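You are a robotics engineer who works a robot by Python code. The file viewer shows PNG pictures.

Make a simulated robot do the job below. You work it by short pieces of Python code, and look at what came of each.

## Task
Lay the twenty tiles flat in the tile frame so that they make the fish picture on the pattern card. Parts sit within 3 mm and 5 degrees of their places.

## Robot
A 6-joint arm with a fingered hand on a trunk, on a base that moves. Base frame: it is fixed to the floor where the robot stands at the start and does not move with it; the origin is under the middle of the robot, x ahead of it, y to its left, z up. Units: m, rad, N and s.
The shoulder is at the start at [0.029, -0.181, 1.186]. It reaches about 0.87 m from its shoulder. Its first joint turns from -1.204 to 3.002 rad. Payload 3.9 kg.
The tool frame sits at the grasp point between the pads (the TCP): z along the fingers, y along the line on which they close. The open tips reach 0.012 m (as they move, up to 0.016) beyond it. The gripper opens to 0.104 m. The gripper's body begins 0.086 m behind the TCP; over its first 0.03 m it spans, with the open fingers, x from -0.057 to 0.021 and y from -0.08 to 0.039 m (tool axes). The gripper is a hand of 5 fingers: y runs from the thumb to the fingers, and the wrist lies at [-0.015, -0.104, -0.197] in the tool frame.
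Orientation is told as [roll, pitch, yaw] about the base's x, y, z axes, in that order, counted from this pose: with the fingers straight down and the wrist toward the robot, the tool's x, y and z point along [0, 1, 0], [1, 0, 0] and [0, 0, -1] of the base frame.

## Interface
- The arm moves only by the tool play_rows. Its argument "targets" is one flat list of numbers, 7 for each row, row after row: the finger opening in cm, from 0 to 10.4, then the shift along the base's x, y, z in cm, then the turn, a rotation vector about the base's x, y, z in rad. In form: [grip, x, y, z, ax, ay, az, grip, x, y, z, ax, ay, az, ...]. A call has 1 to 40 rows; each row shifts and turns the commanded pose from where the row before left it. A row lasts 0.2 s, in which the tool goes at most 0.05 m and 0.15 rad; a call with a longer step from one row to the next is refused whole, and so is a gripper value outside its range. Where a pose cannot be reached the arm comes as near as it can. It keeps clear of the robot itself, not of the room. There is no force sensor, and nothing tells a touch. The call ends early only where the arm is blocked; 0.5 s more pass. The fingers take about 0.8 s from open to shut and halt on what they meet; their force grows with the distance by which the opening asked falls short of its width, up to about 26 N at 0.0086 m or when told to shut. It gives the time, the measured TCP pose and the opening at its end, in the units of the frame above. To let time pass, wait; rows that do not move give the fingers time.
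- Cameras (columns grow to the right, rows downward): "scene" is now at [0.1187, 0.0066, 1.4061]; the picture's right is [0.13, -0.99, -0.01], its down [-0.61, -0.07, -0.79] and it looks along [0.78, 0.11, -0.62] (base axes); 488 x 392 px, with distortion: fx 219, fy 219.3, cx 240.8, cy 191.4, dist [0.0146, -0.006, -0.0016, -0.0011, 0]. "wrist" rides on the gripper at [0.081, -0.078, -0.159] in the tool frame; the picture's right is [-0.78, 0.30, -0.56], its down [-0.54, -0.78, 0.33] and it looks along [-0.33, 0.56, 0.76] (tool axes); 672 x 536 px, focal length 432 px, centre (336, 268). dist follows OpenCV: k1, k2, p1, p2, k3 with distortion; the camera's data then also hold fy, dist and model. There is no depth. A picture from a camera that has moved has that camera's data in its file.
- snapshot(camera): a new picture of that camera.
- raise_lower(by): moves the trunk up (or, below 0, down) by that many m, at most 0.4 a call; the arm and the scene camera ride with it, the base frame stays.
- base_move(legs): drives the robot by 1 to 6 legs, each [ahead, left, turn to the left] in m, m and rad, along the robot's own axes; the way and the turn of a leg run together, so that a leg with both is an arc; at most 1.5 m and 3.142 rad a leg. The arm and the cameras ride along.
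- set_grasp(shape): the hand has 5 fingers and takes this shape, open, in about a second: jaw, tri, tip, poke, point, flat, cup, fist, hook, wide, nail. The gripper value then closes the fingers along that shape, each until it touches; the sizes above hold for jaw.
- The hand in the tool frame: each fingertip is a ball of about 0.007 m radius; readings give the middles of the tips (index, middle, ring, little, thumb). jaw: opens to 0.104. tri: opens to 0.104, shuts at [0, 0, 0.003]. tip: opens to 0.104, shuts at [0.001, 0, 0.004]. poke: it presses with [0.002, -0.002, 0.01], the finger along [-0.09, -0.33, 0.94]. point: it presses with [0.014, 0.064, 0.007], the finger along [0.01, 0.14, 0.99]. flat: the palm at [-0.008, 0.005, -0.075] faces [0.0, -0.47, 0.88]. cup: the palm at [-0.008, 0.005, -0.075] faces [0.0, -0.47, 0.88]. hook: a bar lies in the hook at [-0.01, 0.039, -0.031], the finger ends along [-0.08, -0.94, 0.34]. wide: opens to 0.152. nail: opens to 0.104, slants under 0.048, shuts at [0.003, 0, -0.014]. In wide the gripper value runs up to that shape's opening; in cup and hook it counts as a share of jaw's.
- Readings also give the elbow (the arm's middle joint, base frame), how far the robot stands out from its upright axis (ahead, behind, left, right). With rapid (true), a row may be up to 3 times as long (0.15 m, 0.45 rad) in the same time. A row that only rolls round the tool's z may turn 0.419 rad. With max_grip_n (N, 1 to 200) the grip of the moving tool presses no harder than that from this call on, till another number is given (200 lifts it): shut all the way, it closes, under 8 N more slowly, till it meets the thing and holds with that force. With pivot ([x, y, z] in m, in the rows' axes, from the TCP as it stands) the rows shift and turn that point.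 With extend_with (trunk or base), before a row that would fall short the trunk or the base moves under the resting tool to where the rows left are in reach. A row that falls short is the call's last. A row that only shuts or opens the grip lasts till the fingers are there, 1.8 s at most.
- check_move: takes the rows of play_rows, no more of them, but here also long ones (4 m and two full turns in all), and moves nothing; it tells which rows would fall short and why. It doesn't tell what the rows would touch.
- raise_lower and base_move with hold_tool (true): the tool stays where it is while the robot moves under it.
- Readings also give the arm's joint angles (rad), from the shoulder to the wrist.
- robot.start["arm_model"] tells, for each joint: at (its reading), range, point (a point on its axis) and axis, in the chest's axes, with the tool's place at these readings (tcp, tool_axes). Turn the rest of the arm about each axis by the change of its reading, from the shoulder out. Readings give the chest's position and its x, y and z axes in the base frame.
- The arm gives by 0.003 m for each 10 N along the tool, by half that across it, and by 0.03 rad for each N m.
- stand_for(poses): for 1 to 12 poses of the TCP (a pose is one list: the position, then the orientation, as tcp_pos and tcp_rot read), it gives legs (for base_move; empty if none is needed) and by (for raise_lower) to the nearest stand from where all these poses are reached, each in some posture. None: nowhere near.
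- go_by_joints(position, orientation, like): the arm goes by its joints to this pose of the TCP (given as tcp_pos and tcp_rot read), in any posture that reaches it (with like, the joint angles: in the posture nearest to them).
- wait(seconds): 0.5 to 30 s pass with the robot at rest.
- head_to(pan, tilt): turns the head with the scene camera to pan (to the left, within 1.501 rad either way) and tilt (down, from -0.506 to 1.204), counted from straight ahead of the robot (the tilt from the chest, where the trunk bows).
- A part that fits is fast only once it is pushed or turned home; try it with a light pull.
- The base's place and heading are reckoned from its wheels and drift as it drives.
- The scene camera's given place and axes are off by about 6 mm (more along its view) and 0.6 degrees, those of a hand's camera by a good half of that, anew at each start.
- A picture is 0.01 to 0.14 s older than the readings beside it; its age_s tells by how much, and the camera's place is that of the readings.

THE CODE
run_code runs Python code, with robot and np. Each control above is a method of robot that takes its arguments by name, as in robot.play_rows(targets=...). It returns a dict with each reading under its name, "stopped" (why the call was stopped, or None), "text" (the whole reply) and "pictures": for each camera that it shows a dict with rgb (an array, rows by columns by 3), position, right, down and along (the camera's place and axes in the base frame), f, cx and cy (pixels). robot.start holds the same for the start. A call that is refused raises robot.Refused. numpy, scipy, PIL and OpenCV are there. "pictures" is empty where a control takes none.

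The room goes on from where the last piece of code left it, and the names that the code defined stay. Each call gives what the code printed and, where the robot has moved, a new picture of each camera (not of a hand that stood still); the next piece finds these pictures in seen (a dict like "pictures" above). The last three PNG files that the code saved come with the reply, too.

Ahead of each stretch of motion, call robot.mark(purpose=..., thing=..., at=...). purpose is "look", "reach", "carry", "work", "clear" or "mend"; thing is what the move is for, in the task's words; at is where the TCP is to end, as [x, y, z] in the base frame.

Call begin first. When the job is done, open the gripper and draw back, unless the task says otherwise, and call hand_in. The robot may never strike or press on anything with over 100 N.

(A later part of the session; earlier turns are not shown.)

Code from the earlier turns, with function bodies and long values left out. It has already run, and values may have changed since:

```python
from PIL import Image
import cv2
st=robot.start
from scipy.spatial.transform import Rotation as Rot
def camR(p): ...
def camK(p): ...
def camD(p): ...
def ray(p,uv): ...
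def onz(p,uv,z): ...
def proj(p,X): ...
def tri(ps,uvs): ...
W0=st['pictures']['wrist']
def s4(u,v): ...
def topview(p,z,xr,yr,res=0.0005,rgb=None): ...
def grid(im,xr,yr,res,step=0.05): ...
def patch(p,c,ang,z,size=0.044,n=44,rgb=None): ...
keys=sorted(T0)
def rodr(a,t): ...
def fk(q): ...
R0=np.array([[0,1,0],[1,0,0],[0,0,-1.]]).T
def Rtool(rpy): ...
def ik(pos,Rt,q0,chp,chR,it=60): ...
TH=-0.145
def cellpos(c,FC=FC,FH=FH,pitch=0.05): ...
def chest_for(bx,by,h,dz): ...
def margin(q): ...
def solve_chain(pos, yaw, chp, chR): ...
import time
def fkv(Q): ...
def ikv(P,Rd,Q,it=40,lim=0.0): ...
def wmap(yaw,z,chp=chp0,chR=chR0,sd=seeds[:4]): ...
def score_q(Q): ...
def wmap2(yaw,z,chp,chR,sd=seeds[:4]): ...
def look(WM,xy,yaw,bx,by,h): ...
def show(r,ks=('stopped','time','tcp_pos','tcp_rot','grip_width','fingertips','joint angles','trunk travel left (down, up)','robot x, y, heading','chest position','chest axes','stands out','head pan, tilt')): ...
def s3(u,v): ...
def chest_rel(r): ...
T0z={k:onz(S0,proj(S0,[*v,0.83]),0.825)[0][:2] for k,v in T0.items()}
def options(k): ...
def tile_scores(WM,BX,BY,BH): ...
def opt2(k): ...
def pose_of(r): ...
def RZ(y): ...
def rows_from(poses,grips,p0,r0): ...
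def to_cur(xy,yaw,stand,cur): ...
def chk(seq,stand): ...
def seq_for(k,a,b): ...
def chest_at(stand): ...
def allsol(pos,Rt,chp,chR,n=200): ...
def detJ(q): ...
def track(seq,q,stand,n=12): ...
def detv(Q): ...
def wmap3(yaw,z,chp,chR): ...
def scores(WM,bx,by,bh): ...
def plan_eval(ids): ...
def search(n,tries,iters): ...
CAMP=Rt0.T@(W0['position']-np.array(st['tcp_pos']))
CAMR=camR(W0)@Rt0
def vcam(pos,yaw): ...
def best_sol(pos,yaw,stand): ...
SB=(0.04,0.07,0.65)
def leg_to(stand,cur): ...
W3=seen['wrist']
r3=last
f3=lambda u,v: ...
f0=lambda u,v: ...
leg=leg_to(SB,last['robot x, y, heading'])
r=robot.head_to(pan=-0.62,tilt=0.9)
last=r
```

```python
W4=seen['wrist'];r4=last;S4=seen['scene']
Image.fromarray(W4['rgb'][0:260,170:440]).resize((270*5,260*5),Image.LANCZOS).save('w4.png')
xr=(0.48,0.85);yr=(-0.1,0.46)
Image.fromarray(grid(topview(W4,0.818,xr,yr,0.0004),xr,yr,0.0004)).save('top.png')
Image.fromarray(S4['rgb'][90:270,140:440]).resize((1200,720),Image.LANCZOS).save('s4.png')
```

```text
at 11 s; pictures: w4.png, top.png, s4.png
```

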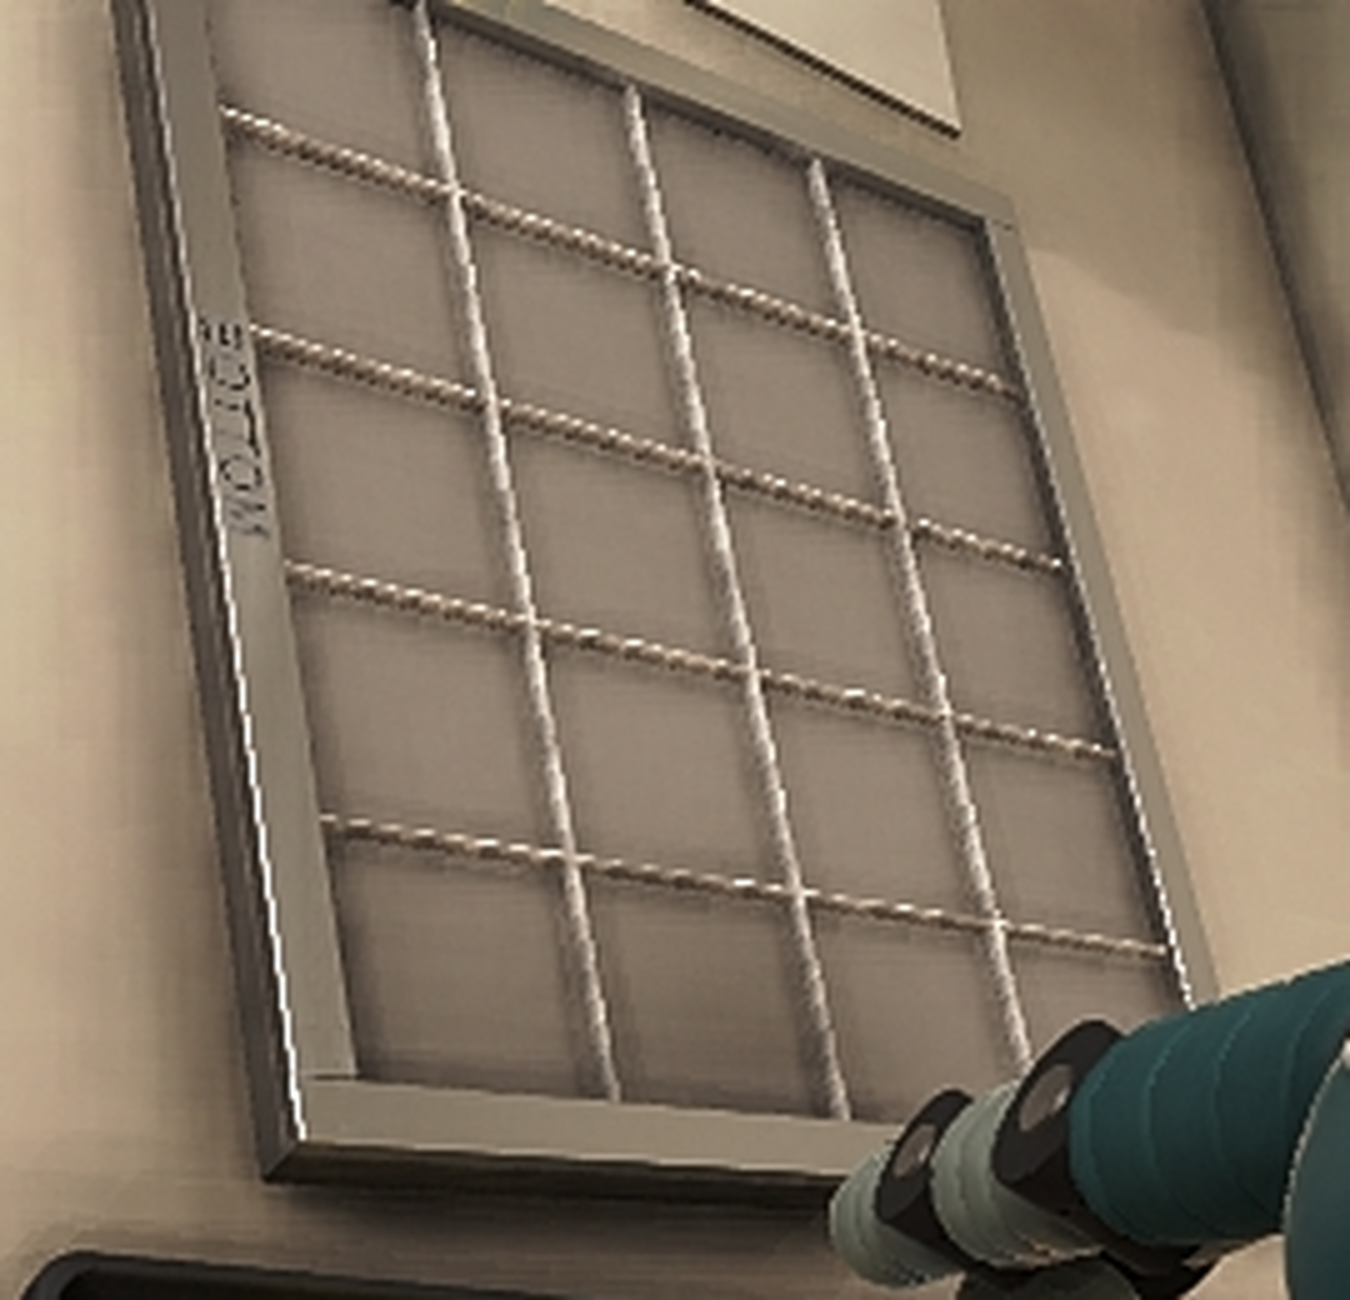

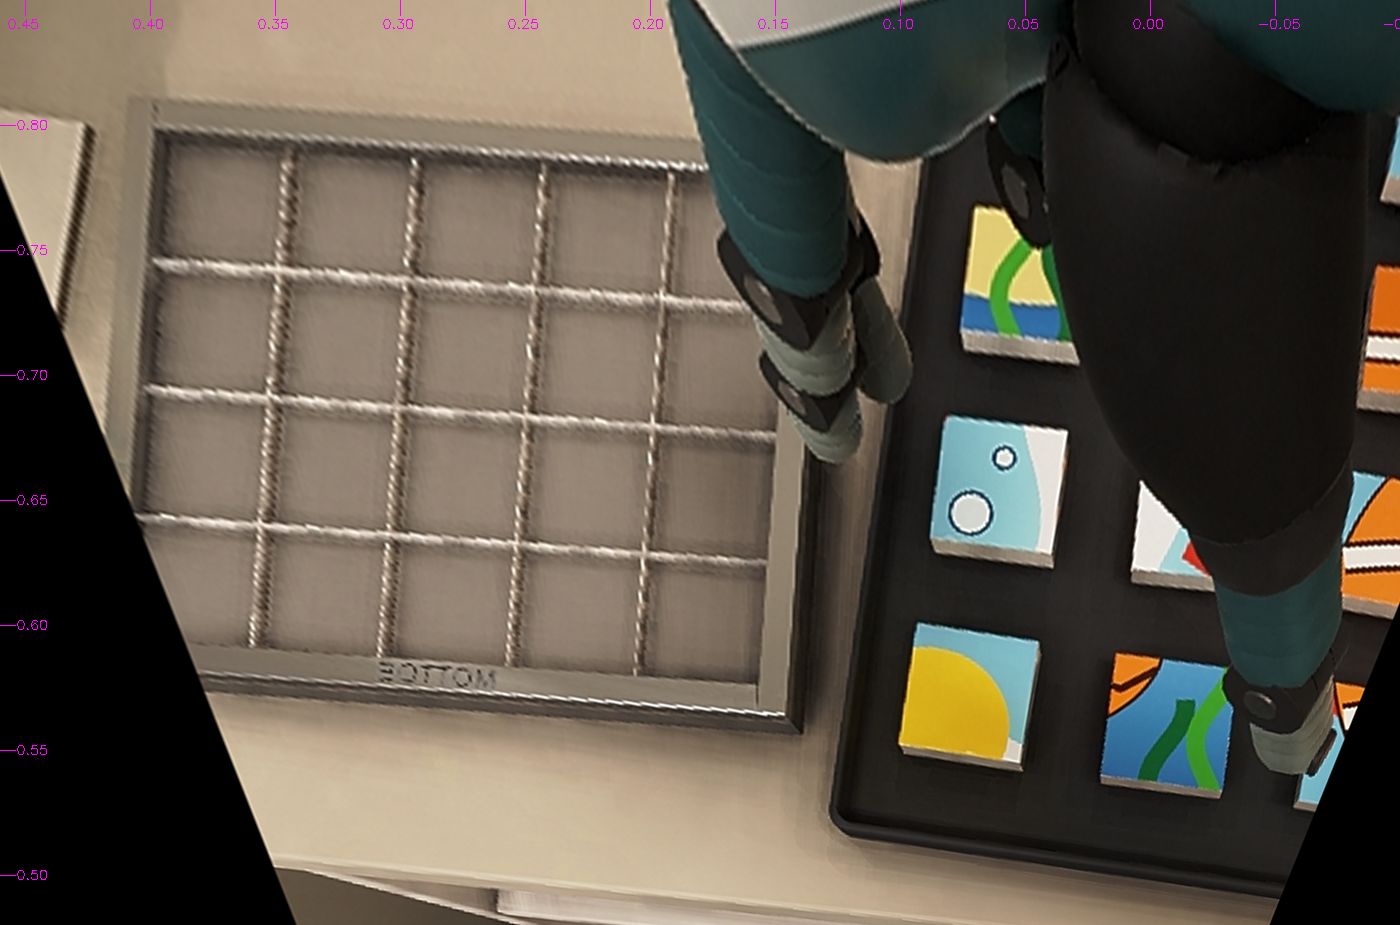

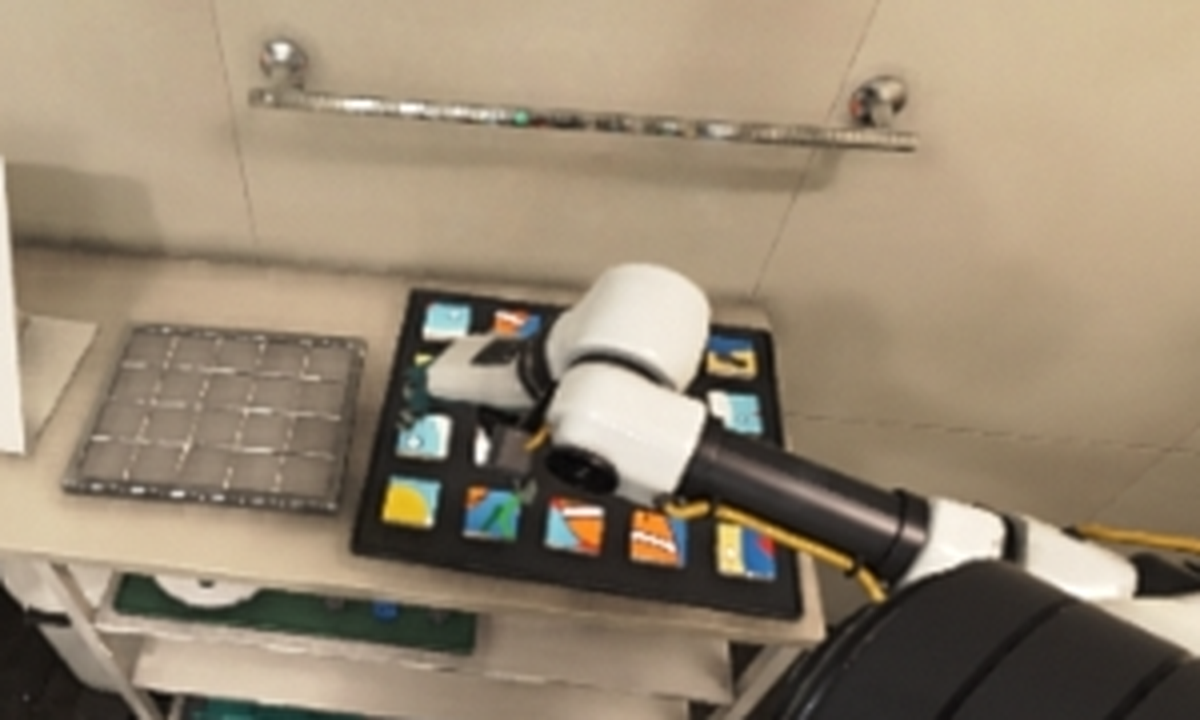

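```python
from scipy.ndimage import gaussian_filter1d
VIEWS=[]
def keep(r,stand,tag,pic=None):
    p=pic if pic is not None else (r['pictures']['wrist'] if 'wrist' in r.get('pictures',{}) else robot.snapshot(camera='wrist')['pictures']['wrist'])
    VIEWS.append(dict(p=p,r={k:v for k,v in r.items() if k!='pictures'},stand=stand,tag=tag));return VIEWS[-1]
keep(st,0,'start',W0);keep(r3,0,'low',W3);keep(r4,1,'ready',W4)
def path(wps,vmax=0.042,wmax=0.135,rnd=0.35,acc=0.45):
    """wps: rows of [x,y,z,yaw,grip,speed factor]; returns resampled, corner-rounded poses"""
    W=np.array(wps,float);D=np.diff(W,axis=0)
    L=np.maximum(np.maximum(np.linalg.norm(D[:,:3],axis=1)/(vmax*W[1:,5]),abs(D[:,3])/wmax),1e-3)
    s=np.r_[0,np.cumsum(L)];n=max(int(s[-1]*40),10);u=np.linspace(0,s[-1],n)
    F=np.c_[[np.interp(u,s,W[:,i]) for i in range(5)]].T
    pad=int(4*rnd*n/s[-1])+2
    if len(W)>2:
        Fp=np.r_[2*F[0]-F[1:pad+1][::-1],F,2*F[-1]-F[-pad-1:-1][::-1]];k=min(pad,n-1)
        F=gaussian_filter1d(Fp,rnd*n/s[-1],axis=0,mode='nearest')[k:k+n];F[-1]=W[-1,:5]
    N=1
    while True:
        v=np.minimum(1,acc*np.minimum(np.arange(1,N+1),np.arange(N,0,-1)))
        if v.sum()>=s[-1]:break
        N+=1
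    t=np.cumsum(v)/v.sum()*s[-1]
    return np.c_[[np.interp(t,u,F[:,i]) for i in range(5)]].T
def to_rows(P,r):
    p0,r0=pose_of(r)
    return rows_from([(q[:3],RZ(q[3])) for q in P],P[:,4],p0,r0)
def sim(P,r):
    chp=np.array(r['chest position']);chR=np.array(r['chest axes']).T;q=np.array(r['joint angles']);o=[]
    for w in P:
        q2,e=ik(w[:3],Rtool([0,0,w[3]]),q,chp,chR,it=20);t,R,ax,pts=fk(q2)
        o.append((e,margin(q2),detJ(q2),np.abs(q2-q).max(),*(chp+chR@pts[4])));q=q2
    o=np.array(o);return 'ik err %.4f, margin %.2f, det %.4f, max dq %.2f, wrist max x %.3f z %.3f max y %.3f'%(o[:,0].max(),o[:,1].min(),o[:,2].max(),o[:,3].max(),o[:,4].max(),o[:,6].max(),o[:,5].max())
def here(r,g=None): return [*r['tcp_pos'],r['tcp_rot'][2],r['grip_width'] if g is None else g,1]
def play(P,check=True,**kw):
    global last
    rows=to_rows(P,last)
    if check:
        c=robot.check_move(targets=rows)['text']
        if 'fall short' in c and 'would fall short: row' in c: print(sim(P,last));raise RuntimeError(c)
    r=robot.play_rows(targets=rows,**kw);last=r
    print('stopped',r['stopped'],'t',r['time'],'pos',r['tcp_pos'],'rot',r['tcp_rot'],'err mm',((np.array(r['tcp_pos'])-P[-1,:3])*1000).round(1),'w',r['grip_width'])
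    return r
GO=0.062
tgt=[0.558,-0.0065,0.865]
P=path([here(last),[*tgt,TH,GO,1]]);print(P);print(sim(P,last));print(robot.check_move(targets=to_rows(P,last))['text'])
robot.mark(purpose='reach',thing='tile for row 3, column 5',at=tgt)
r=play(P);show(r,('fingertips','joint angles','chest position'));keep(r,1,'hover31');
```

```text
[[ 0.5326  0.0258  0.9554  0.8478  0.0999]
 [ 0.5354  0.0223  0.9455  0.7395  0.0958]
 [ 0.5384  0.0184  0.9346  0.6192  0.0912]
 [ 0.5415  0.0145  0.9236  0.4988  0.0866]
 [ 0.5446  0.0106  0.9126  0.3785  0.082 ]
 [ 0.5477  0.0066  0.9017  0.2582  0.0774]
 [ 0.5508  0.0027  0.8907  0.1378  0.0728]
 [ 0.5538 -0.0012  0.8798  0.0175  0.0682]
 [ 0.5566 -0.0047  0.8699 -0.0908  0.0641]
 [ 0.558  -0.0065  0.865  -0.145   0.062 ]]
ik err 0.0000, margin 0.29, det -0.0070, max dq 0.12, wrist max x 0.475 z 1.153 max y -0.006
every row is in reach
fingertips at the last pose, as now bent (base frame): [[0.617, -0.007, 0.861], [0.615, -0.023, 0.86], [0.548, -0.03, 0.92], [0.544, -0.04, 0.926], [0.499, 0.003, 0.863]]
stopped None t 13.1 pos [0.5581, -0.0056, 0.8635] rot [-0.001, 0.008, -0.147] err mm [ 0.1  0.9 -1.5] w 0.0614
fingertips : [[0.0089, 0.0387, 0.0032], [-0.0089, 0.0382, 0.0035], [-0.0252, -0.0072, -0.0564], [-0.0361, -0.0087, -0.0617], [-0.0003, -0.0388, 0.0029]]
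joint angles : [-0.18, 0.269, 0.0, 1.897, -0.23, -1.297, 0.908]
chest position : [0.0176, 0.0502, 1.3402]
at 13 s; pictures: scene, wrist
```

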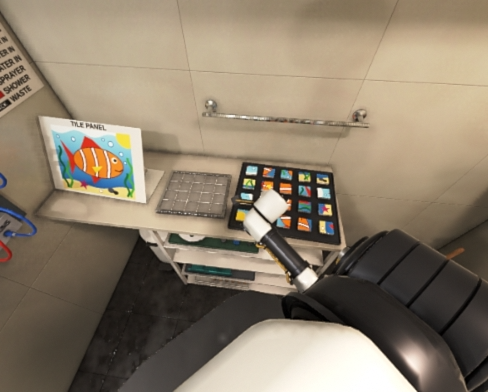

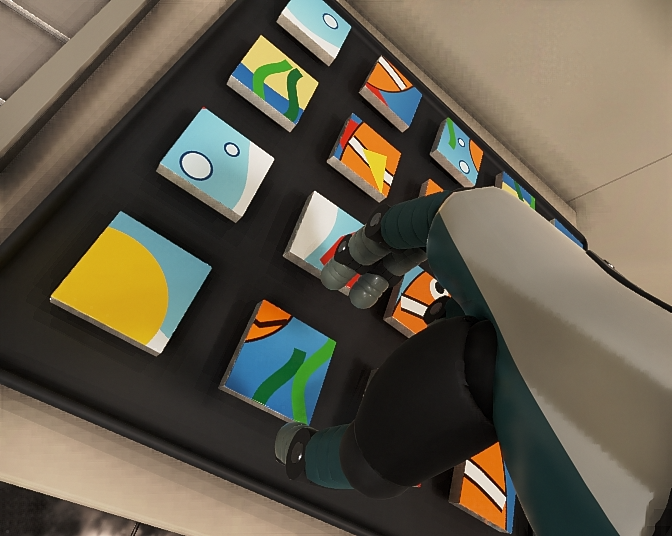

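```python
from scipy.optimize import least_squares
print(VIEWS[-1]['p']['position'],seen['wrist']['position'],np.abs(VIEWS[-1]['p']['rgb'].astype(float)-seen['wrist']['rgb']).mean())
VIEWS[-1]['p']=seen['wrist']
CAL=np.zeros(7)  # camera-frame shift(3), rotation(3), focal scale
def cam(p,cal=None,d=None):
    cal=CAL if cal is None else cal
    R=camR(p);o=np.array(p['position'])+R.T@cal[:3];R=Rot.from_rotvec(cal[3:6]).as_matrix().T@R
    if d is not None:
        o=o+d[:3];R=R@Rot.from_rotvec(d[3:6]).as_matrix().T
    return dict(position=o,right=R[0],down=R[1],along=R[2],R=R,f=p['f']*(1+cal[6]),cx=p['cx']-0.5,cy=p['cy']-0.5,rgb=p['rgb'])
def pj(c,X):
    v=(np.asarray(X)-c['position'])@c['R'].T;return v[...,:2]/v[...,2:]*c['f']+[c['cx'],c['cy']]
PALM=np.array([(436,186),(500,182),(590,246),(672,292),(672,536),(522,536),(492,448),(440,470),(395,500),(350,498),(338,440),(362,370),(415,325),(424,290),(415,262),(372,250),(374,208)])
def handmask(v):
    m=np.zeros((536,672),np.uint8);cv2.fillPoly(m,[PALM],1)
    ft=np.array(v['r']['fingertips'])
    def tp(x):
        c=CAMR@(x-CAMP);return c[:2]/c[2]*431.5+[336,268],431.5/c[2]
    for i,base in ((0,(400,228)),(1,(410,255)),(4,(370,455))):
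        uv,s=tp(ft[i]);rad=int(0.0125*s)
        cv2.line(m,tuple(int(a) for a in uv),base,1,2*rad)
        if i<4:
            uv2,_=tp(ft[i]+[0,0.008,-0.022]);cv2.line(m,tuple(int(a) for a in uv),tuple(int(a) for a in uv2),1,2*rad);cv2.line(m,base,tuple(int(a) for a in uv2),1,2*rad)
        else:
            uv2,_=tp(ft[i]+[0,-0.003,-0.022]);cv2.line(m,tuple(int(a) for a in uv),tuple(int(a) for a in uv2),1,2*rad+6);cv2.line(m,base,tuple(int(a) for a in uv2),1,2*rad+14)
    return m
def prep(v):
    if 'f' not in v:
        v['f']=cv2.GaussianBlur(v['p']['rgb'].astype(np.float32),(0,0),0.6);v['m']=handmask(v)
def sample(im,uv): 
    return cv2.remap(im,uv[...,0].astype(np.float32),uv[...,1].astype(np.float32),cv2.INTER_LINEAR)
def find_edges(v,uv,nrm,w,thr=12,dark=False):
    prep(v);ts=np.arange(-w-0.5,w+0.51,0.25)
    U=uv[:,None]+ts[None,:,None]*nrm[:,None]
    I=sample(v['f'],U);G=I[:,4:]-I[:,:-4];tt=ts[2:-2]
    g=np.linalg.norm(G,axis=2)/np.sqrt(3)
    if dark:
        Io=sample(v['f'],U[:,2:-2]+2.0*nrm[:,None]).max(2);g=g*(Io<75)*(G.sum(2)<0)
    k=(g*np.exp(-0.5*(tt/(1.2*w))**2)).argmax(1);ok=(k>0)&(k<len(tt)-1)&(g[np.arange(len(k)),k]>thr)
    wt=np.where(abs(tt[None]-tt[k][:,None])<=1.0,np.maximum(g-0.6*g[np.arange(len(k)),k][:,None],0),0)
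    t=(wt*tt).sum(1)/np.maximum(wt.sum(1),1e-9)
    ok&=(uv[:,0]>w+2)&(uv[:,0]<669-w)&(uv[:,1]>w+2)&(uv[:,1]<533-w)
    ok&=sample(v['m'],uv[:,None]+0*nrm[:,None])[:,0]==0
    return uv+t[:,None]*nrm,ok
SIDE=np.array([[1,0],[0,1],[-1,0],[0,-1.]])
def tile_local(n=14):
    t=np.linspace(-0.82,0.82,n);L=[];N=[]
    for s in SIDE:
        L.append(s+t[:,None]*np.array([-s[1],s[0]]));N.append(np.tile(s,(n,1)))
    return np.vstack(L),np.vstack(N)
TL,TN=tile_local()
def rot2(a): return np.array([[np.cos(a),-np.sin(a)],[np.sin(a),np.cos(a)]])
def tile_pts(pose,L,bot,z,s,th):
    return np.c_[pose[:2]+(L*s/2)@rot2(pose[2]).T,z-bot*th]
def meas_tile(v,c,pose,z,s,th,w,both=True):
    N3=np.c_[TN@rot2(pose[2]).T,np.zeros(len(TN))];X=tile_pts(pose,TL,0*TL[:,0],z,s,th)
    if ((X-c['position'])@c['R'][2]).min()<0.05: return None
    face=((c['position']-X)*N3).sum(1)
    out=[]
    for bot,sel,dark in ((0,face<-0.004,True),(1,face>0.03,True),(0,face>0.05,False)):
        if not sel.any() or (not dark and (w>2.1 or not both)): continue
        Xs=X[sel]-[0,0,bot*th];uv=pj(c,Xs);tg=pj(c,Xs+0.001*np.c_[-N3[sel,1],N3[sel,0],N3[sel,2]])-uv
        n=np.c_[tg[:,1],-tg[:,0]];n/=np.linalg.norm(n,axis=1)[:,None]
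        sg=np.sign(((pj(c,Xs+0.001*N3[sel])-uv)*n).sum(1));n*=sg[:,None]
        e,ok=find_edges(v,uv,n,w,dark=dark)
        out.append(np.c_[TL[sel],np.full(sel.sum(),bot),e,n][ok])
    o=np.vstack(out) if out else np.zeros((0,7))
    return o if len(o)>=10 else None
def draw_tile(im,c,pose,z,s,th,sc=2,col=(255,0,255)):
    Lc=np.array([[1,1],[-1,1],[-1,-1],[1,-1.]])
    X=tile_pts(pose,Lc,np.zeros(4),z,s,th)
    if ((X-c['position'])@c['R'][2]).min()<0.05: return
    uv=(pj(c,X)+0.5)*sc-0.5
    cv2.polylines(im,[np.round(uv*16).astype(np.int32)],True,col,1,cv2.LINE_AA,4)
def fit_tile(v,c,pose,z,s,th,ws=(8,5,3,2)):
    pose=np.array(pose,float)
    for w in ws:
        o=meas_tile(v,c,pose,z,s,th,w)
        if o is None: return None
        f=lambda x:((pj(c,tile_pts(x,o[:,:2],o[:,2],z,s,th))-o[:,3:5])*o[:,5:7]).sum(1)
        p0=pose.copy()
        r=least_squares(lambda x:np.r_[f(x),(x-p0)*[30,30,3]],pose,loss='cauchy',f_scale=max(0.4,w/4),x_scale=[.001,.001,.03]);pose=r.x
    res=f(pose);return pose,int((abs(res)<0.8).sum()),float(np.median(abs(res)))
ZT,TS_,TT=0.826,0.047,0.010
TP0={k:np.r_[T0z[k],TH] for k in keys}
FITS={}
for i,v in enumerate(VIEWS):
    c=cam(v['p']);prep(v);im=cv2.resize(v['p']['rgb'],None,fx=2,fy=2,interpolation=cv2.INTER_CUBIC)
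    cs,_=cv2.findContours(cv2.resize(v['m'],None,fx=2,fy=2),0,1);cv2.drawContours(im,cs,-1,(0,255,255),1)
    for k in keys:
        f=fit_tile(v,c,TP0[k],ZT,TS_,TT,ws=(12,8,5,3,2) if i>0 else (5,3,2))
        if f and f[1]>22:
            FITS[i,k]=f[0];print(i,k,f[0].round(4),((f[0]-TP0[k])*[1000,1000,57.3]).round(1),f[1:]);draw_tile(im,c,f[0],ZT,TS_,TT)
    if i>0: Image.fromarray(im).save('fit%d.png'%i)
```

```text
[0.4946 0.0849 1.0224] [0.4946 0.0849 1.0224] 2.921936078535892
1 (0, 2) [ 0.7926 -0.1138 -0.1957] [11.7  6.5 -2.9] (30, 0.4415178338140575)
1 (0, 3) [ 0.7812 -0.1917 -0.0935] [11.6  6.1  2.9] (45, 0.22855089161163553)
1 (0, 4) [ 0.7698 -0.2699 -0.1474] [11.5  2.9 -0.1] (58, 0.15872963204456864)
1 (1, 2) [ 0.7104 -0.1018 -0.1036] [8.6 6.  2.4] (34, 0.2781680427771531)
1 (1, 3) [ 0.6992 -0.1805 -0.1352] [9.5 4.3 0.6] (75, 0.27866949318161166)
1 (1, 4) [ 0.688  -0.2583 -0.101 ] [10.   2.8  2.5] (43, 0.16356779812612976)
1 (2, 2) [ 0.6289 -0.0904 -0.1902] [ 6.6  6.1 -2.6] (38, 0.31382634760390116)
1 (2, 3) [ 0.6176 -0.1689 -0.175 ] [ 6.1  3.8 -1.7] (69, 0.2146603223173041)
1 (2, 4) [ 0.6063 -0.2468 -0.1309] [7.3 2.6 0.8] (60, 0.1687048194603478)
1 (3, 2) [ 0.5472 -0.0788 -0.1909] [ 3.9  5.2 -2.6] (44, 0.277229949954867)
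1 (3, 3) [ 0.5359 -0.1574 -0.1819] [ 4.3  3.7 -2.1] (68, 0.2430392225066455)
1 (3, 4) [ 0.5247 -0.2353 -0.142 ] [5.2 2.  0.2] (63, 0.17410620455796616)
2 (0, 2) [ 0.791  -0.1217 -0.2037] [10.1 -1.4 -3.4] (27, 0.23285017098784302)
2 (1, 0) [ 0.7324  0.0478 -0.1264] [8.4 2.7 1.1] (40, 0.273404815633791)
2 (1, 2) [ 0.7093 -0.1092 -0.1248] [ 7.5 -1.5  1.2] (40, 0.3821751973133992)
2 (2, 0) [ 0.6511  0.0596 -0.1304] [7.4 2.3 0.8] (56, 0.21639497549875664)
2 (3, 0) [ 0.5695  0.0714 -0.1479] [ 3.7  2.1 -0.2] (49, 0.45057381614776143)
2 (3, 1) [ 0.5581 -0.0069 -0.1297] [3.1 0.8 0.9] (55, 0.24694343015669934)
3 (0, 0) [ 0.8153  0.0385 -0.1192] [10.6  4.7  1.5] (35, 0.16966537552230787)
3 (0, 1) [ 0.8039 -0.0405 -0.1946] [13.3  2.3 -2.8] (56, 0.32935158879187354)
3 (0, 2) [ 0.7926 -0.1184 -0.1999] [11.7  1.9 -3.1] (60, 0.23595091328264392)
3 (0, 3) [ 0.7812 -0.1968 -0.0981] [11.6  1.   2.7] (24, 0.13711658145317543)
3 (1, 0) [ 0.7331  0.0516 -0.1195] [9.1 6.5 1.5] (42, 0.19156430720767875)
3 (1, 1) [ 0.7216 -0.0275 -0.1345] [8.9 4.1 0.6] (58, 0.4956696387772387)
3 (2, 0) [ 0.651   0.0634 -0.1306] [7.3 6.2 0.8] (42, 0.1942848146899505)
3 (2, 1) [ 0.6396 -0.0151 -0.1018] [6.4 4.3 2.5] (45, 0.27761731766870357)
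3 (3, 0) [ 0.569   0.0752 -0.1524] [ 3.1  5.9 -0.4] (28, 1.0183732354440795)
3 (3, 1) [ 0.5578 -0.0034 -0.1252] [2.9 4.3 1.1] (53, 0.44773762648969156)
3 (3, 3) [ 0.5331 -0.1698 -0.1774] [ 1.5 -8.7 -1.9] (31, 0.38418865644111533)
at 13 s; pictures: fit1.png, fit2.png, fit3.png
```

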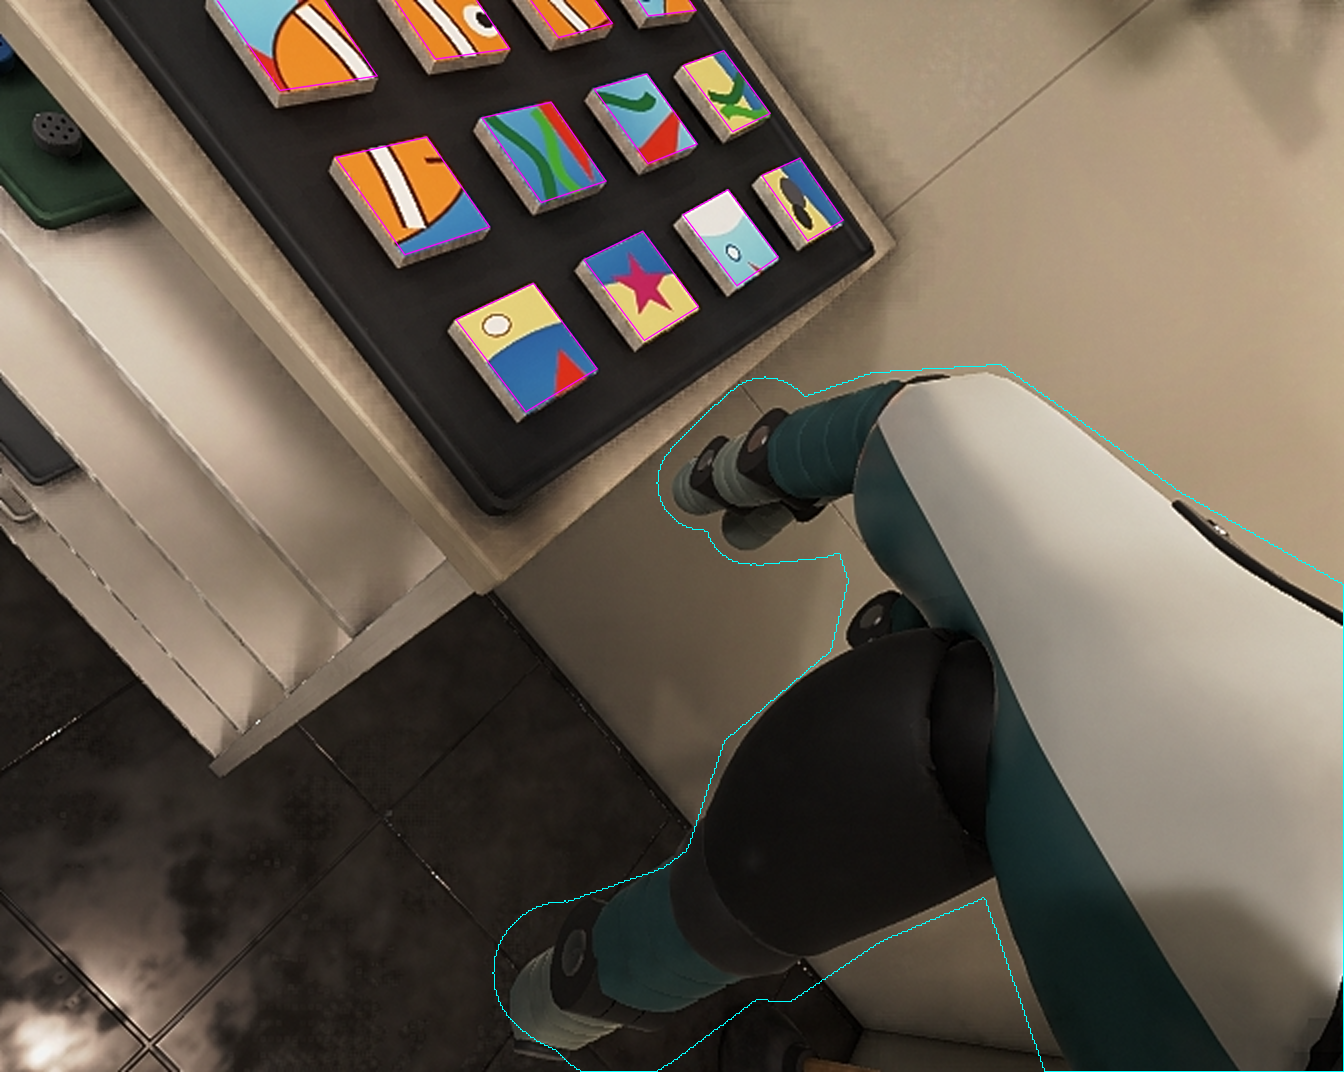

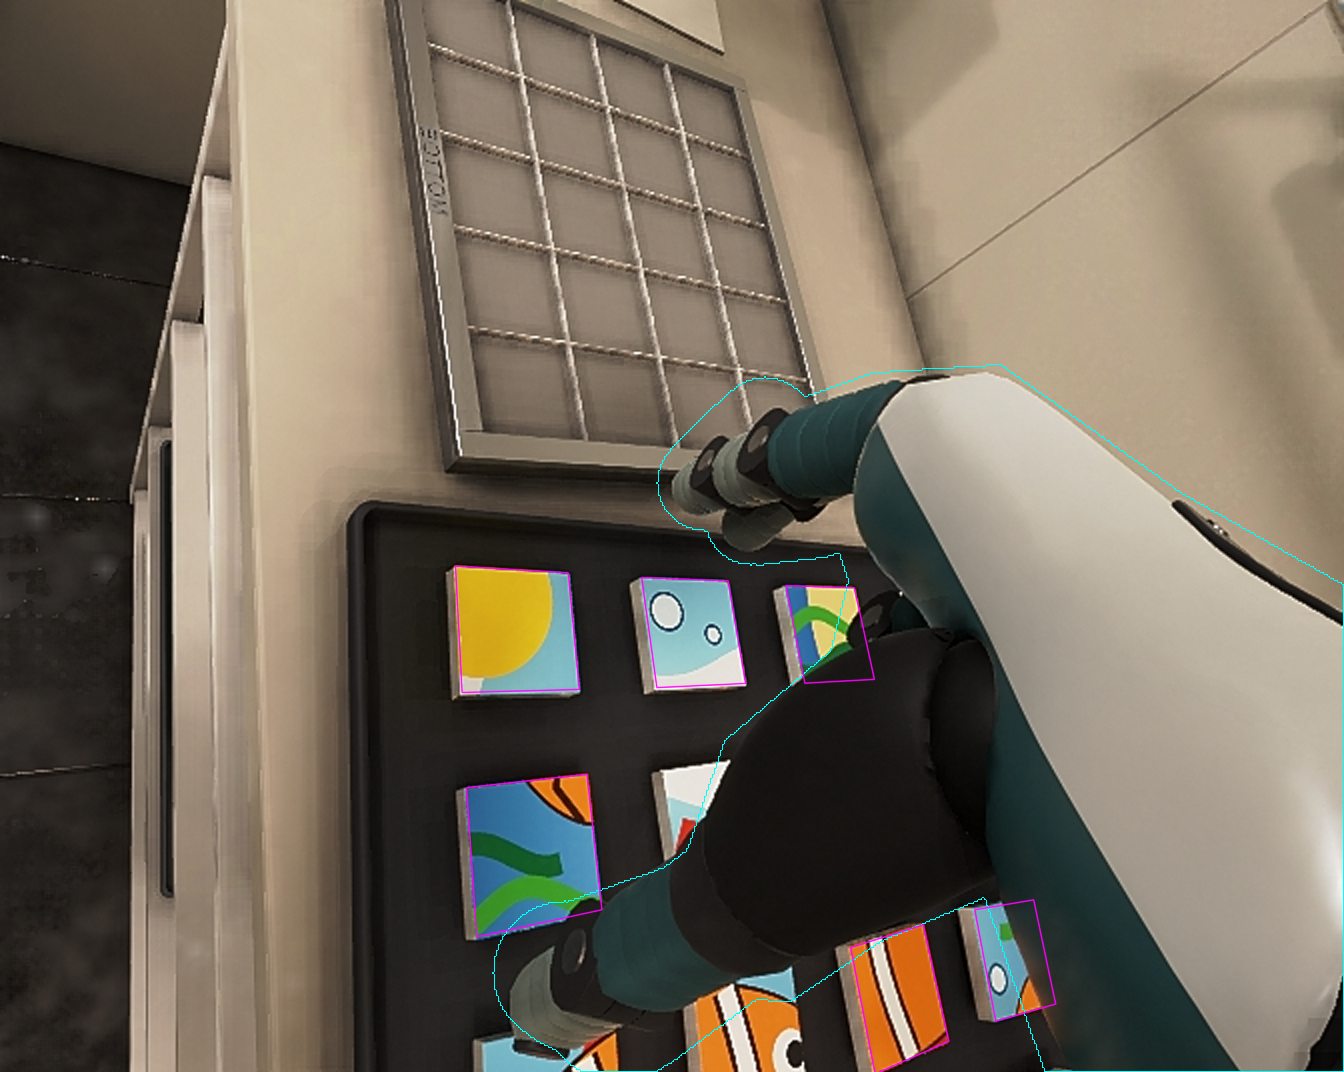

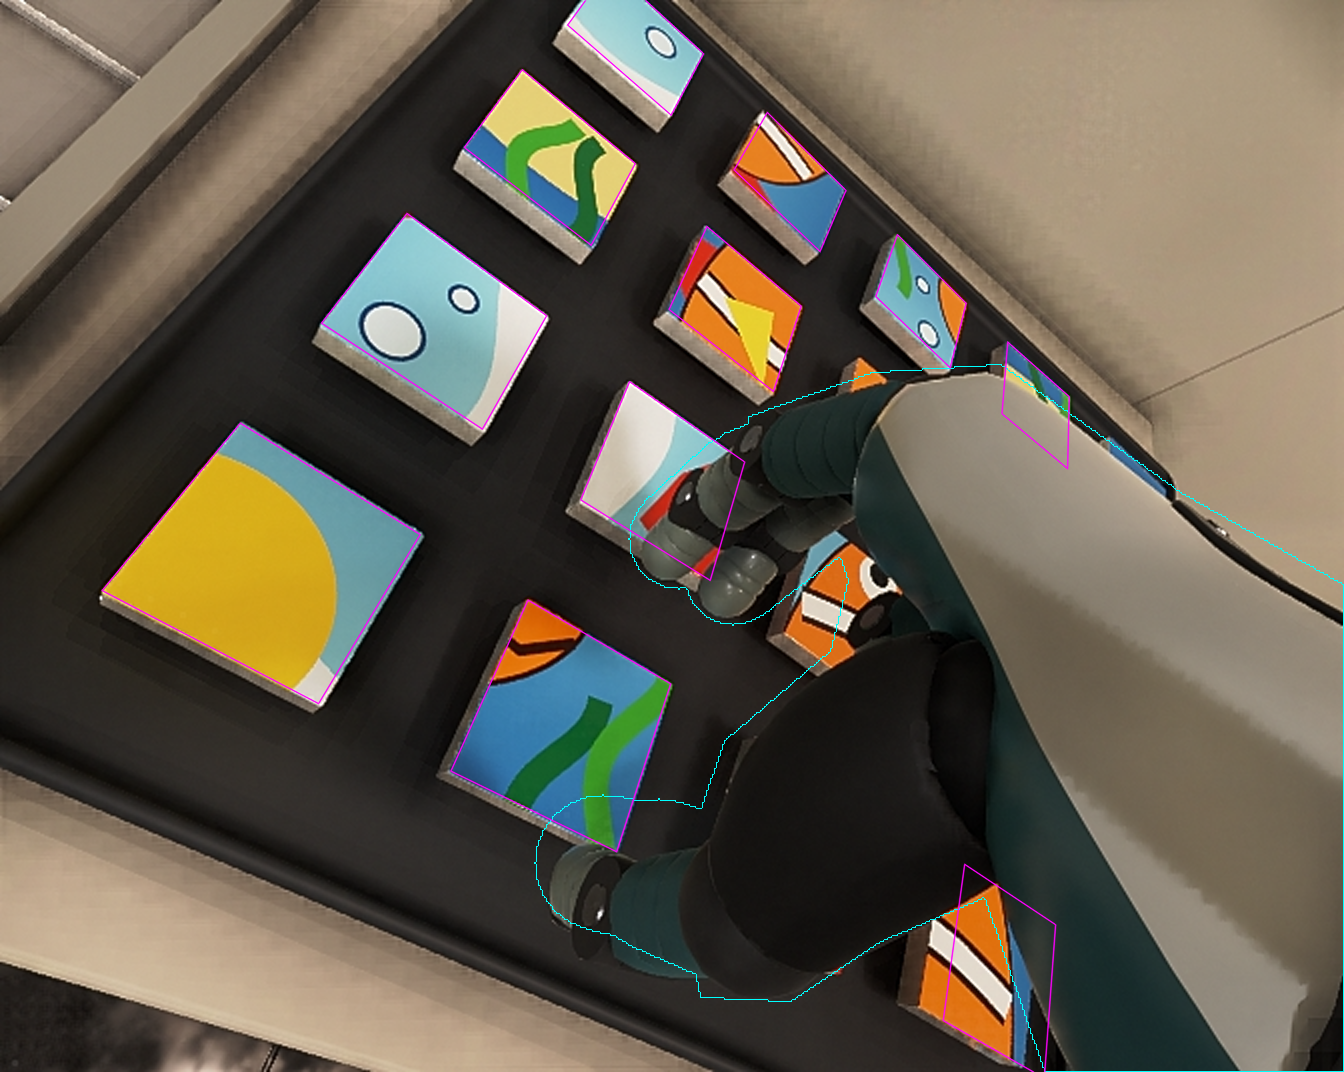

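```python
STT={0:np.zeros(3),1:np.zeros(3)}   # world(x,y,th) -> stand's base frame; world = stand 1
def w2s(pose,t,c0=np.array([0.65,0.05])):
    return np.r_[c0+rot2(t[2])@(pose[:2]-c0)+t[:2],pose[2]+t[2]]
def s2w(pose,t,c0=np.array([0.65,0.05])):
    return np.r_[c0+rot2(-t[2])@(pose[:2]-c0-t[:2]),pose[2]-t[2]]
TP={}
for k in keys:
    L=[f for (i,kk),f in FITS.items() if kk==k and not (i==3 and k==(3,3))];TP[k]=np.mean(L,0)
for v in VIEWS: v['d']=np.zeros(6);v['tray']=list(keys)
TS_=0.0478
def bundle(views,ws=(6,4,2,2),tips=None,verbose=True):
    global CAL,ZT,TS_,TT
    stands=sorted({v['stand'] for v in views}-{1})
    for w in ws:
        M=[]
        for i,v in enumerate(views):
            c=cam(v['p'],d=v['d']);O=[];K=[]
            for j,k in enumerate(keys):
                if k not in v['tray']: continue
                o=meas_tile(v,c,w2s(TP[k],STT[v['stand']]),ZT,TS_,TT,w)
                if o is not None: O.append(o);K+= [j]*len(o)
            M.append((np.vstack(O),np.array(K)) if O else None)
        nS=len(stands);nV=len(views);T00=np.array([TP[k] for k in keys])
        x0=np.r_[CAL,ZT,TS_,TT,T00.ravel(),np.concatenate([STT[s] for s in stands]) if nS else [],np.concatenate([v['d'] for v in views])]
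        def un(x): return x[:7],x[7],x[8],x[9],x[10:70].reshape(20,3),{1:np.zeros(3),**{s:x[70+3*n:73+3*n] for n,s in enumerate(stands)}},x[70+3*nS:].reshape(nV,6)
        def res(x):
            cal,z,s,th,T,S,D=un(x);out=[]
            for i,v in enumerate(views):
                if M[i] is None: continue
                o,K=M[i];c=cam(v['p'],cal,D[i]);t=S[v['stand']];a=T[K,2];L=o[:,:2]*s/2
                xy=T[K,:2]+np.c_[np.cos(a)*L[:,0]-np.sin(a)*L[:,1],np.sin(a)*L[:,0]+np.cos(a)*L[:,1]]
                c0=np.array([0.65,0.05]);xy=c0+(xy-c0)@rot2(t[2]).T+t[:2]
                e=((pj(c,np.c_[xy,z-o[:,2]*th])-o[:,3:5])*o[:,5:7]).sum(1)
                sc=max(0.4,w/4);out.append(np.sign(e)*np.sqrt(np.log1p((e/sc)**2))*sc/0.6)
            pri=[cal/np.array([.003,.003,.003,.005,.005,.005,.003]),(D/np.array([.0004,.0004,.0004,.0015,.0015,.0015])).ravel(),((T-T00)/[.02,.02,.3]).ravel(),np.concatenate([S[s]/[.02,.02,.03] for s in stands]) if nS else []]
            if tips is not None: pri.append(tips(cal))
            return np.concatenate(out+pri)
        r=least_squares(res,x0,x_scale=1e-3,max_nfev=8)
        cal,z,s,th,T,S,D=un(r.x);CAL=cal.copy();ZT,TS_,TT=z,s,th
        for j,k in enumerate(keys): TP[k]=T[j].copy()
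        for s_ in stands: STT[s_]=S[s_].copy()
        for i,v in enumerate(views): v['d']=D[i].copy()
    cov=np.linalg.inv(r.jac.T@r.jac);sd=np.sqrt(np.diag(cov))
    if verbose:
        print('cost',r.cost,len(r.fun));print('CAL',CAL*1000,'\nsd',sd[:10]*1000);print('ZT,size,thick',ZT,TS_,TT,STT)
        print('cam shift in tool axes mm',CAMR.T@CAL[:3]*1000)
        for v in views: print(v['tag'],(v['d']*1000).round(1))
t0=time.time();bundle(VIEWS);print(time.time()-t0)
def toolcam(cal=None):
    cal=CAL if cal is None else cal
    return dict(position=CAMP+CAMR.T@cal[:3],R=Rot.from_rotvec(cal[3:6]).as_matrix().T@CAMR,f=431.5*(1+cal[6]),cx=335.5,cy=267.5)
for v in VIEWS:
    Rt=Rot.from_euler('xyz',v['r']['tcp_rot']).as_matrix()@R0;print(Rt.T@(v['p']['position']-np.array(v['r']['tcp_pos'])),Rot.from_matrix(camR(v['p'])@Rt@CAMR.T).as_rotvec())
def tipzoom(v,name,box=(240,200,440,520),sc=4):
    x0,y0,x1,y1=box;im=cv2.resize(v['p']['rgb'][y0:y1,x0:x1],None,fx=sc,fy=sc,interpolation=cv2.INTER_CUBIC)
    im=(255*(im/255.)**0.6).astype(np.uint8)
    for c,col in ((toolcam(np.zeros(7)),(255,255,0)),(toolcam(),(255,0,255))):
        for i in (0,1,4):
            x=np.array(v['r']['fingertips'][i]);uv=(pj(c,x)-[x0,y0]+.5)*sc-.5;d=(x-c['position'])@c['R'][2]
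            cv2.circle(im,tuple(int(a*16) for a in uv),int(0.007*c['f']/d*sc*16),col,1,cv2.LINE_AA,4)
    Image.fromarray(im).save(name)
tipzoom(VIEWS[3],'tip3.png');tipzoom(VIEWS[1],'tip1.png',box=(240,200,440,536))
```

```text
cost 161.46437839962536 2352
CAL [ 1.7594 -2.8772  2.4804 -3.7545 -1.5125 -0.0415  2.2691] 
sd [1.7945 1.1687 2.3475 2.4065 1.4922 2.7696 1.8087 3.1302 0.1564 0.0562]
ZT,size,thick 0.8248276582500425 0.048010706392462695 0.008474524448255558 {0: array([ 0.0014,  0.004 , -0.0003]), 1: array([0., 0., 0.])}
cam shift in tool axes mm [-0.661   4.1337 -0.0446]
start [ 0.1  0.  -0.1  0.2  0.4 -0.7]
low [-0.1 -0.   0.4 -0.2 -0.9  0.5]
ready [0.  0.1 0.1 0.8 0.3 0.1]
hover31 [-0.  -0.1 -0.3 -0.3  1.3 -0. ]
3.3592028617858887
[ 0.0825 -0.0797 -0.1584] [0. 0. 0.]
[ 0.0815 -0.0769 -0.156 ] [-0.0003  0.0017 -0.0021]
[ 0.0799 -0.0781 -0.1576] [-0.0009  0.0021  0.0007]
[ 0.0801 -0.0773 -0.1584] [-0.0042  0.0035 -0.002 ]
at 13 s; pictures: tip3.png, tip1.png
```

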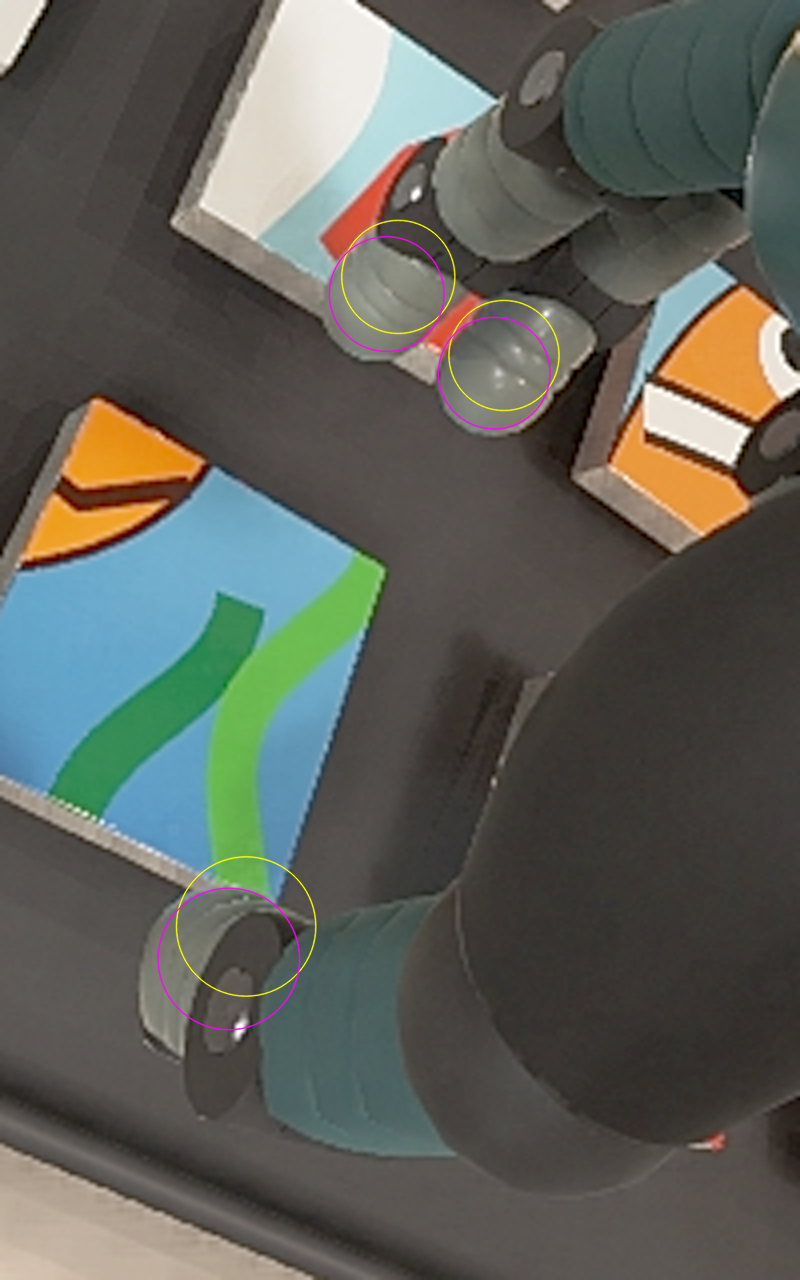

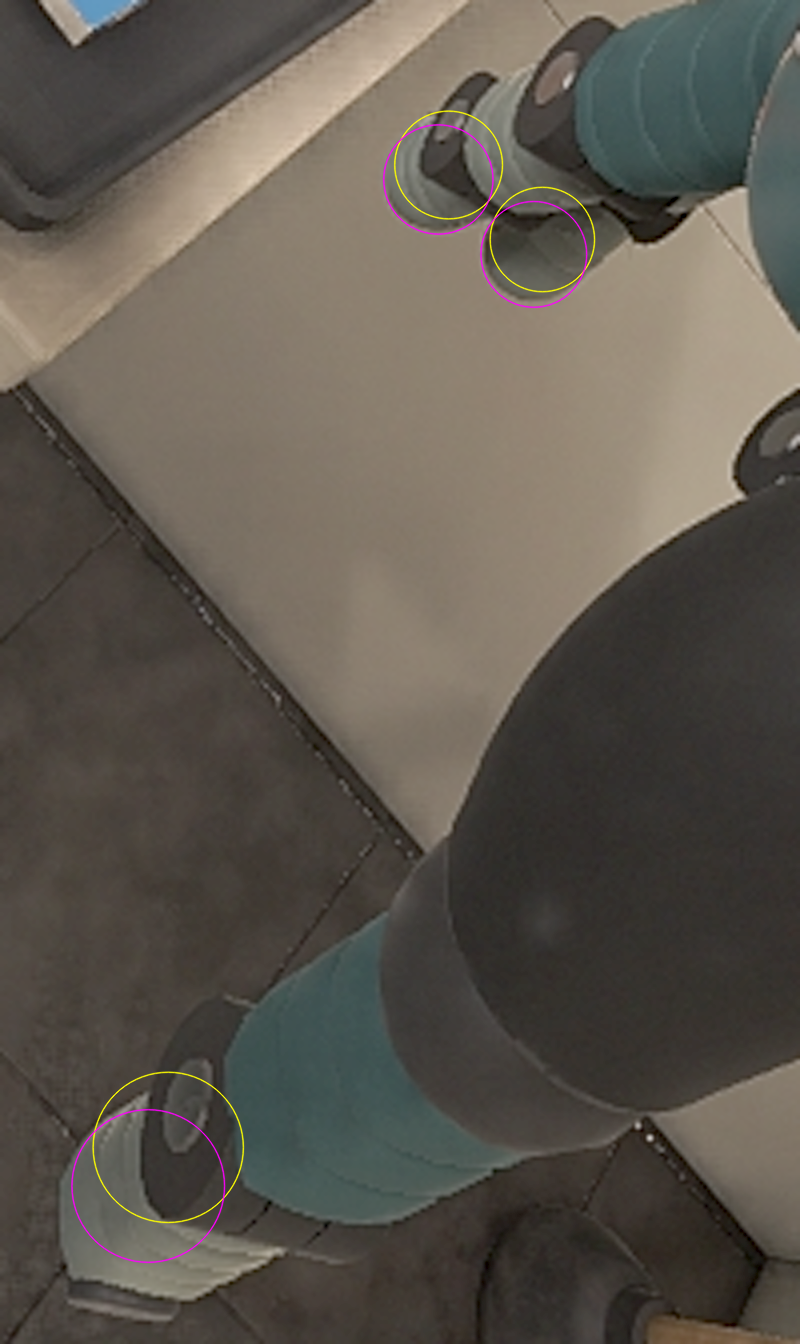

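```python
CAMP=np.array([0.081,-0.078,-0.1587])
Rs=[camR(v['p'])@Rot.from_euler('xyz',v['r']['tcp_rot']).as_matrix()@R0 for v in VIEWS]
CAMR=Rot.from_matrix(Rs).mean().as_matrix();print(CAMR)
g4=lambda u,v:(240+(u+.5)/4-.5,200+(v+.5)/4-.5)
TIPOBS=[(VIEWS[3]['r']['fingertips'][0],g4(381,303)),(VIEWS[3]['r']['fingertips'][1],g4(495,379)),(VIEWS[1]['r']['fingertips'][0],g4(441,177)),(VIEWS[1]['r']['fingertips'][1],g4(535,253))]
def tips(cal): 
    c=toolcam(cal);return np.concatenate([(pj(c,np.array(x))-uv)/1.5 for x,uv in TIPOBS])
bundle(VIEWS,ws=(2,2),tips=tips);print(tips(CAL)*1.5)
im=VIEWS[3]['p']['rgb'][0:260,0:260]
Image.fromarray((255*(cv2.resize(im,None,fx=5,fy=5,interpolation=cv2.INTER_CUBIC)/255.)**0.8).astype(np.uint8)).save('z.png')
v=VIEWS[2];c=cam(v['p'],d=v['d'])
f5=lambda u,v:(170+(u+.5)/5-.5,(v+.5)/5-.5)
X={(0,0):(851,334),(1,0):(665,268),(2,0):(456,193),(0,1):(898,520),(1,1):(707,465),(2,1):(491,404),(0,2):(944,716),(1,2):(751,672),(2,2):(529,623),(0,3):(995,927),(1,3):(796,893),(2,3):(570,858)}
for z in (0.812,0.816,0.82):
    Pz=onz(c,[f5(*a) for a in X.values()],z)[:,:2];G=np.array([[1-k[0],1.5-k[1]] for k in X])
    f=lambda x:((x[:2]+(G*x[3])@rot2(x[2]).T)-Pz).ravel();rr=least_squares(f,[0.68,0.27,-0.08,0.05]);print(z,rr.x,np.abs(rr.fun).max())
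```

```text
[[-0.7761  0.296  -0.5568]
 [-0.5344 -0.7775  0.3316]
 [-0.3348  0.5549  0.7616]]
cost 159.6453531959795 2364
CAL [ 0.5306 -2.3092  3.9168 -3.4591 -1.6874 -0.1709  2.4237] 
sd [0.4362 0.5038 1.1369 2.0407 1.4095 2.5095 1.7981 1.1177 0.1436 0.0555]
ZT,size,thick 0.8227123745727877 0.04803486925805151 0.008474784815061464 {0: array([ 0.0014,  0.0042, -0.0002]), 1: array([0., 0., 0.])}
cam shift in tool axes mm [-0.4889  4.1259  1.9219]
start [ 0.1  0.  -0.1  0.2  0.4 -0.8]
low [-0.1 -0.   0.4 -0.2 -0.9  0.6]
ready [0.1 0.1 0.1 0.8 0.1 0. ]
hover31 [-0.1 -0.1 -0.3 -0.3  1.3 -0. ]
[ 0.9827 -1.5006 -0.252  -0.5187 -0.9048  0.9916 -0.2175  0.9105]
0.812 [ 0.6903  0.2786 -0.0739  0.0513] 0.0011343531484592217
0.816 [ 0.6868  0.2751 -0.0739  0.0506] 0.001119430137252242
0.82 [ 0.6833  0.2717 -0.0739  0.0499] 0.0011045072045251514
at 13 s; pictures: z.png
```

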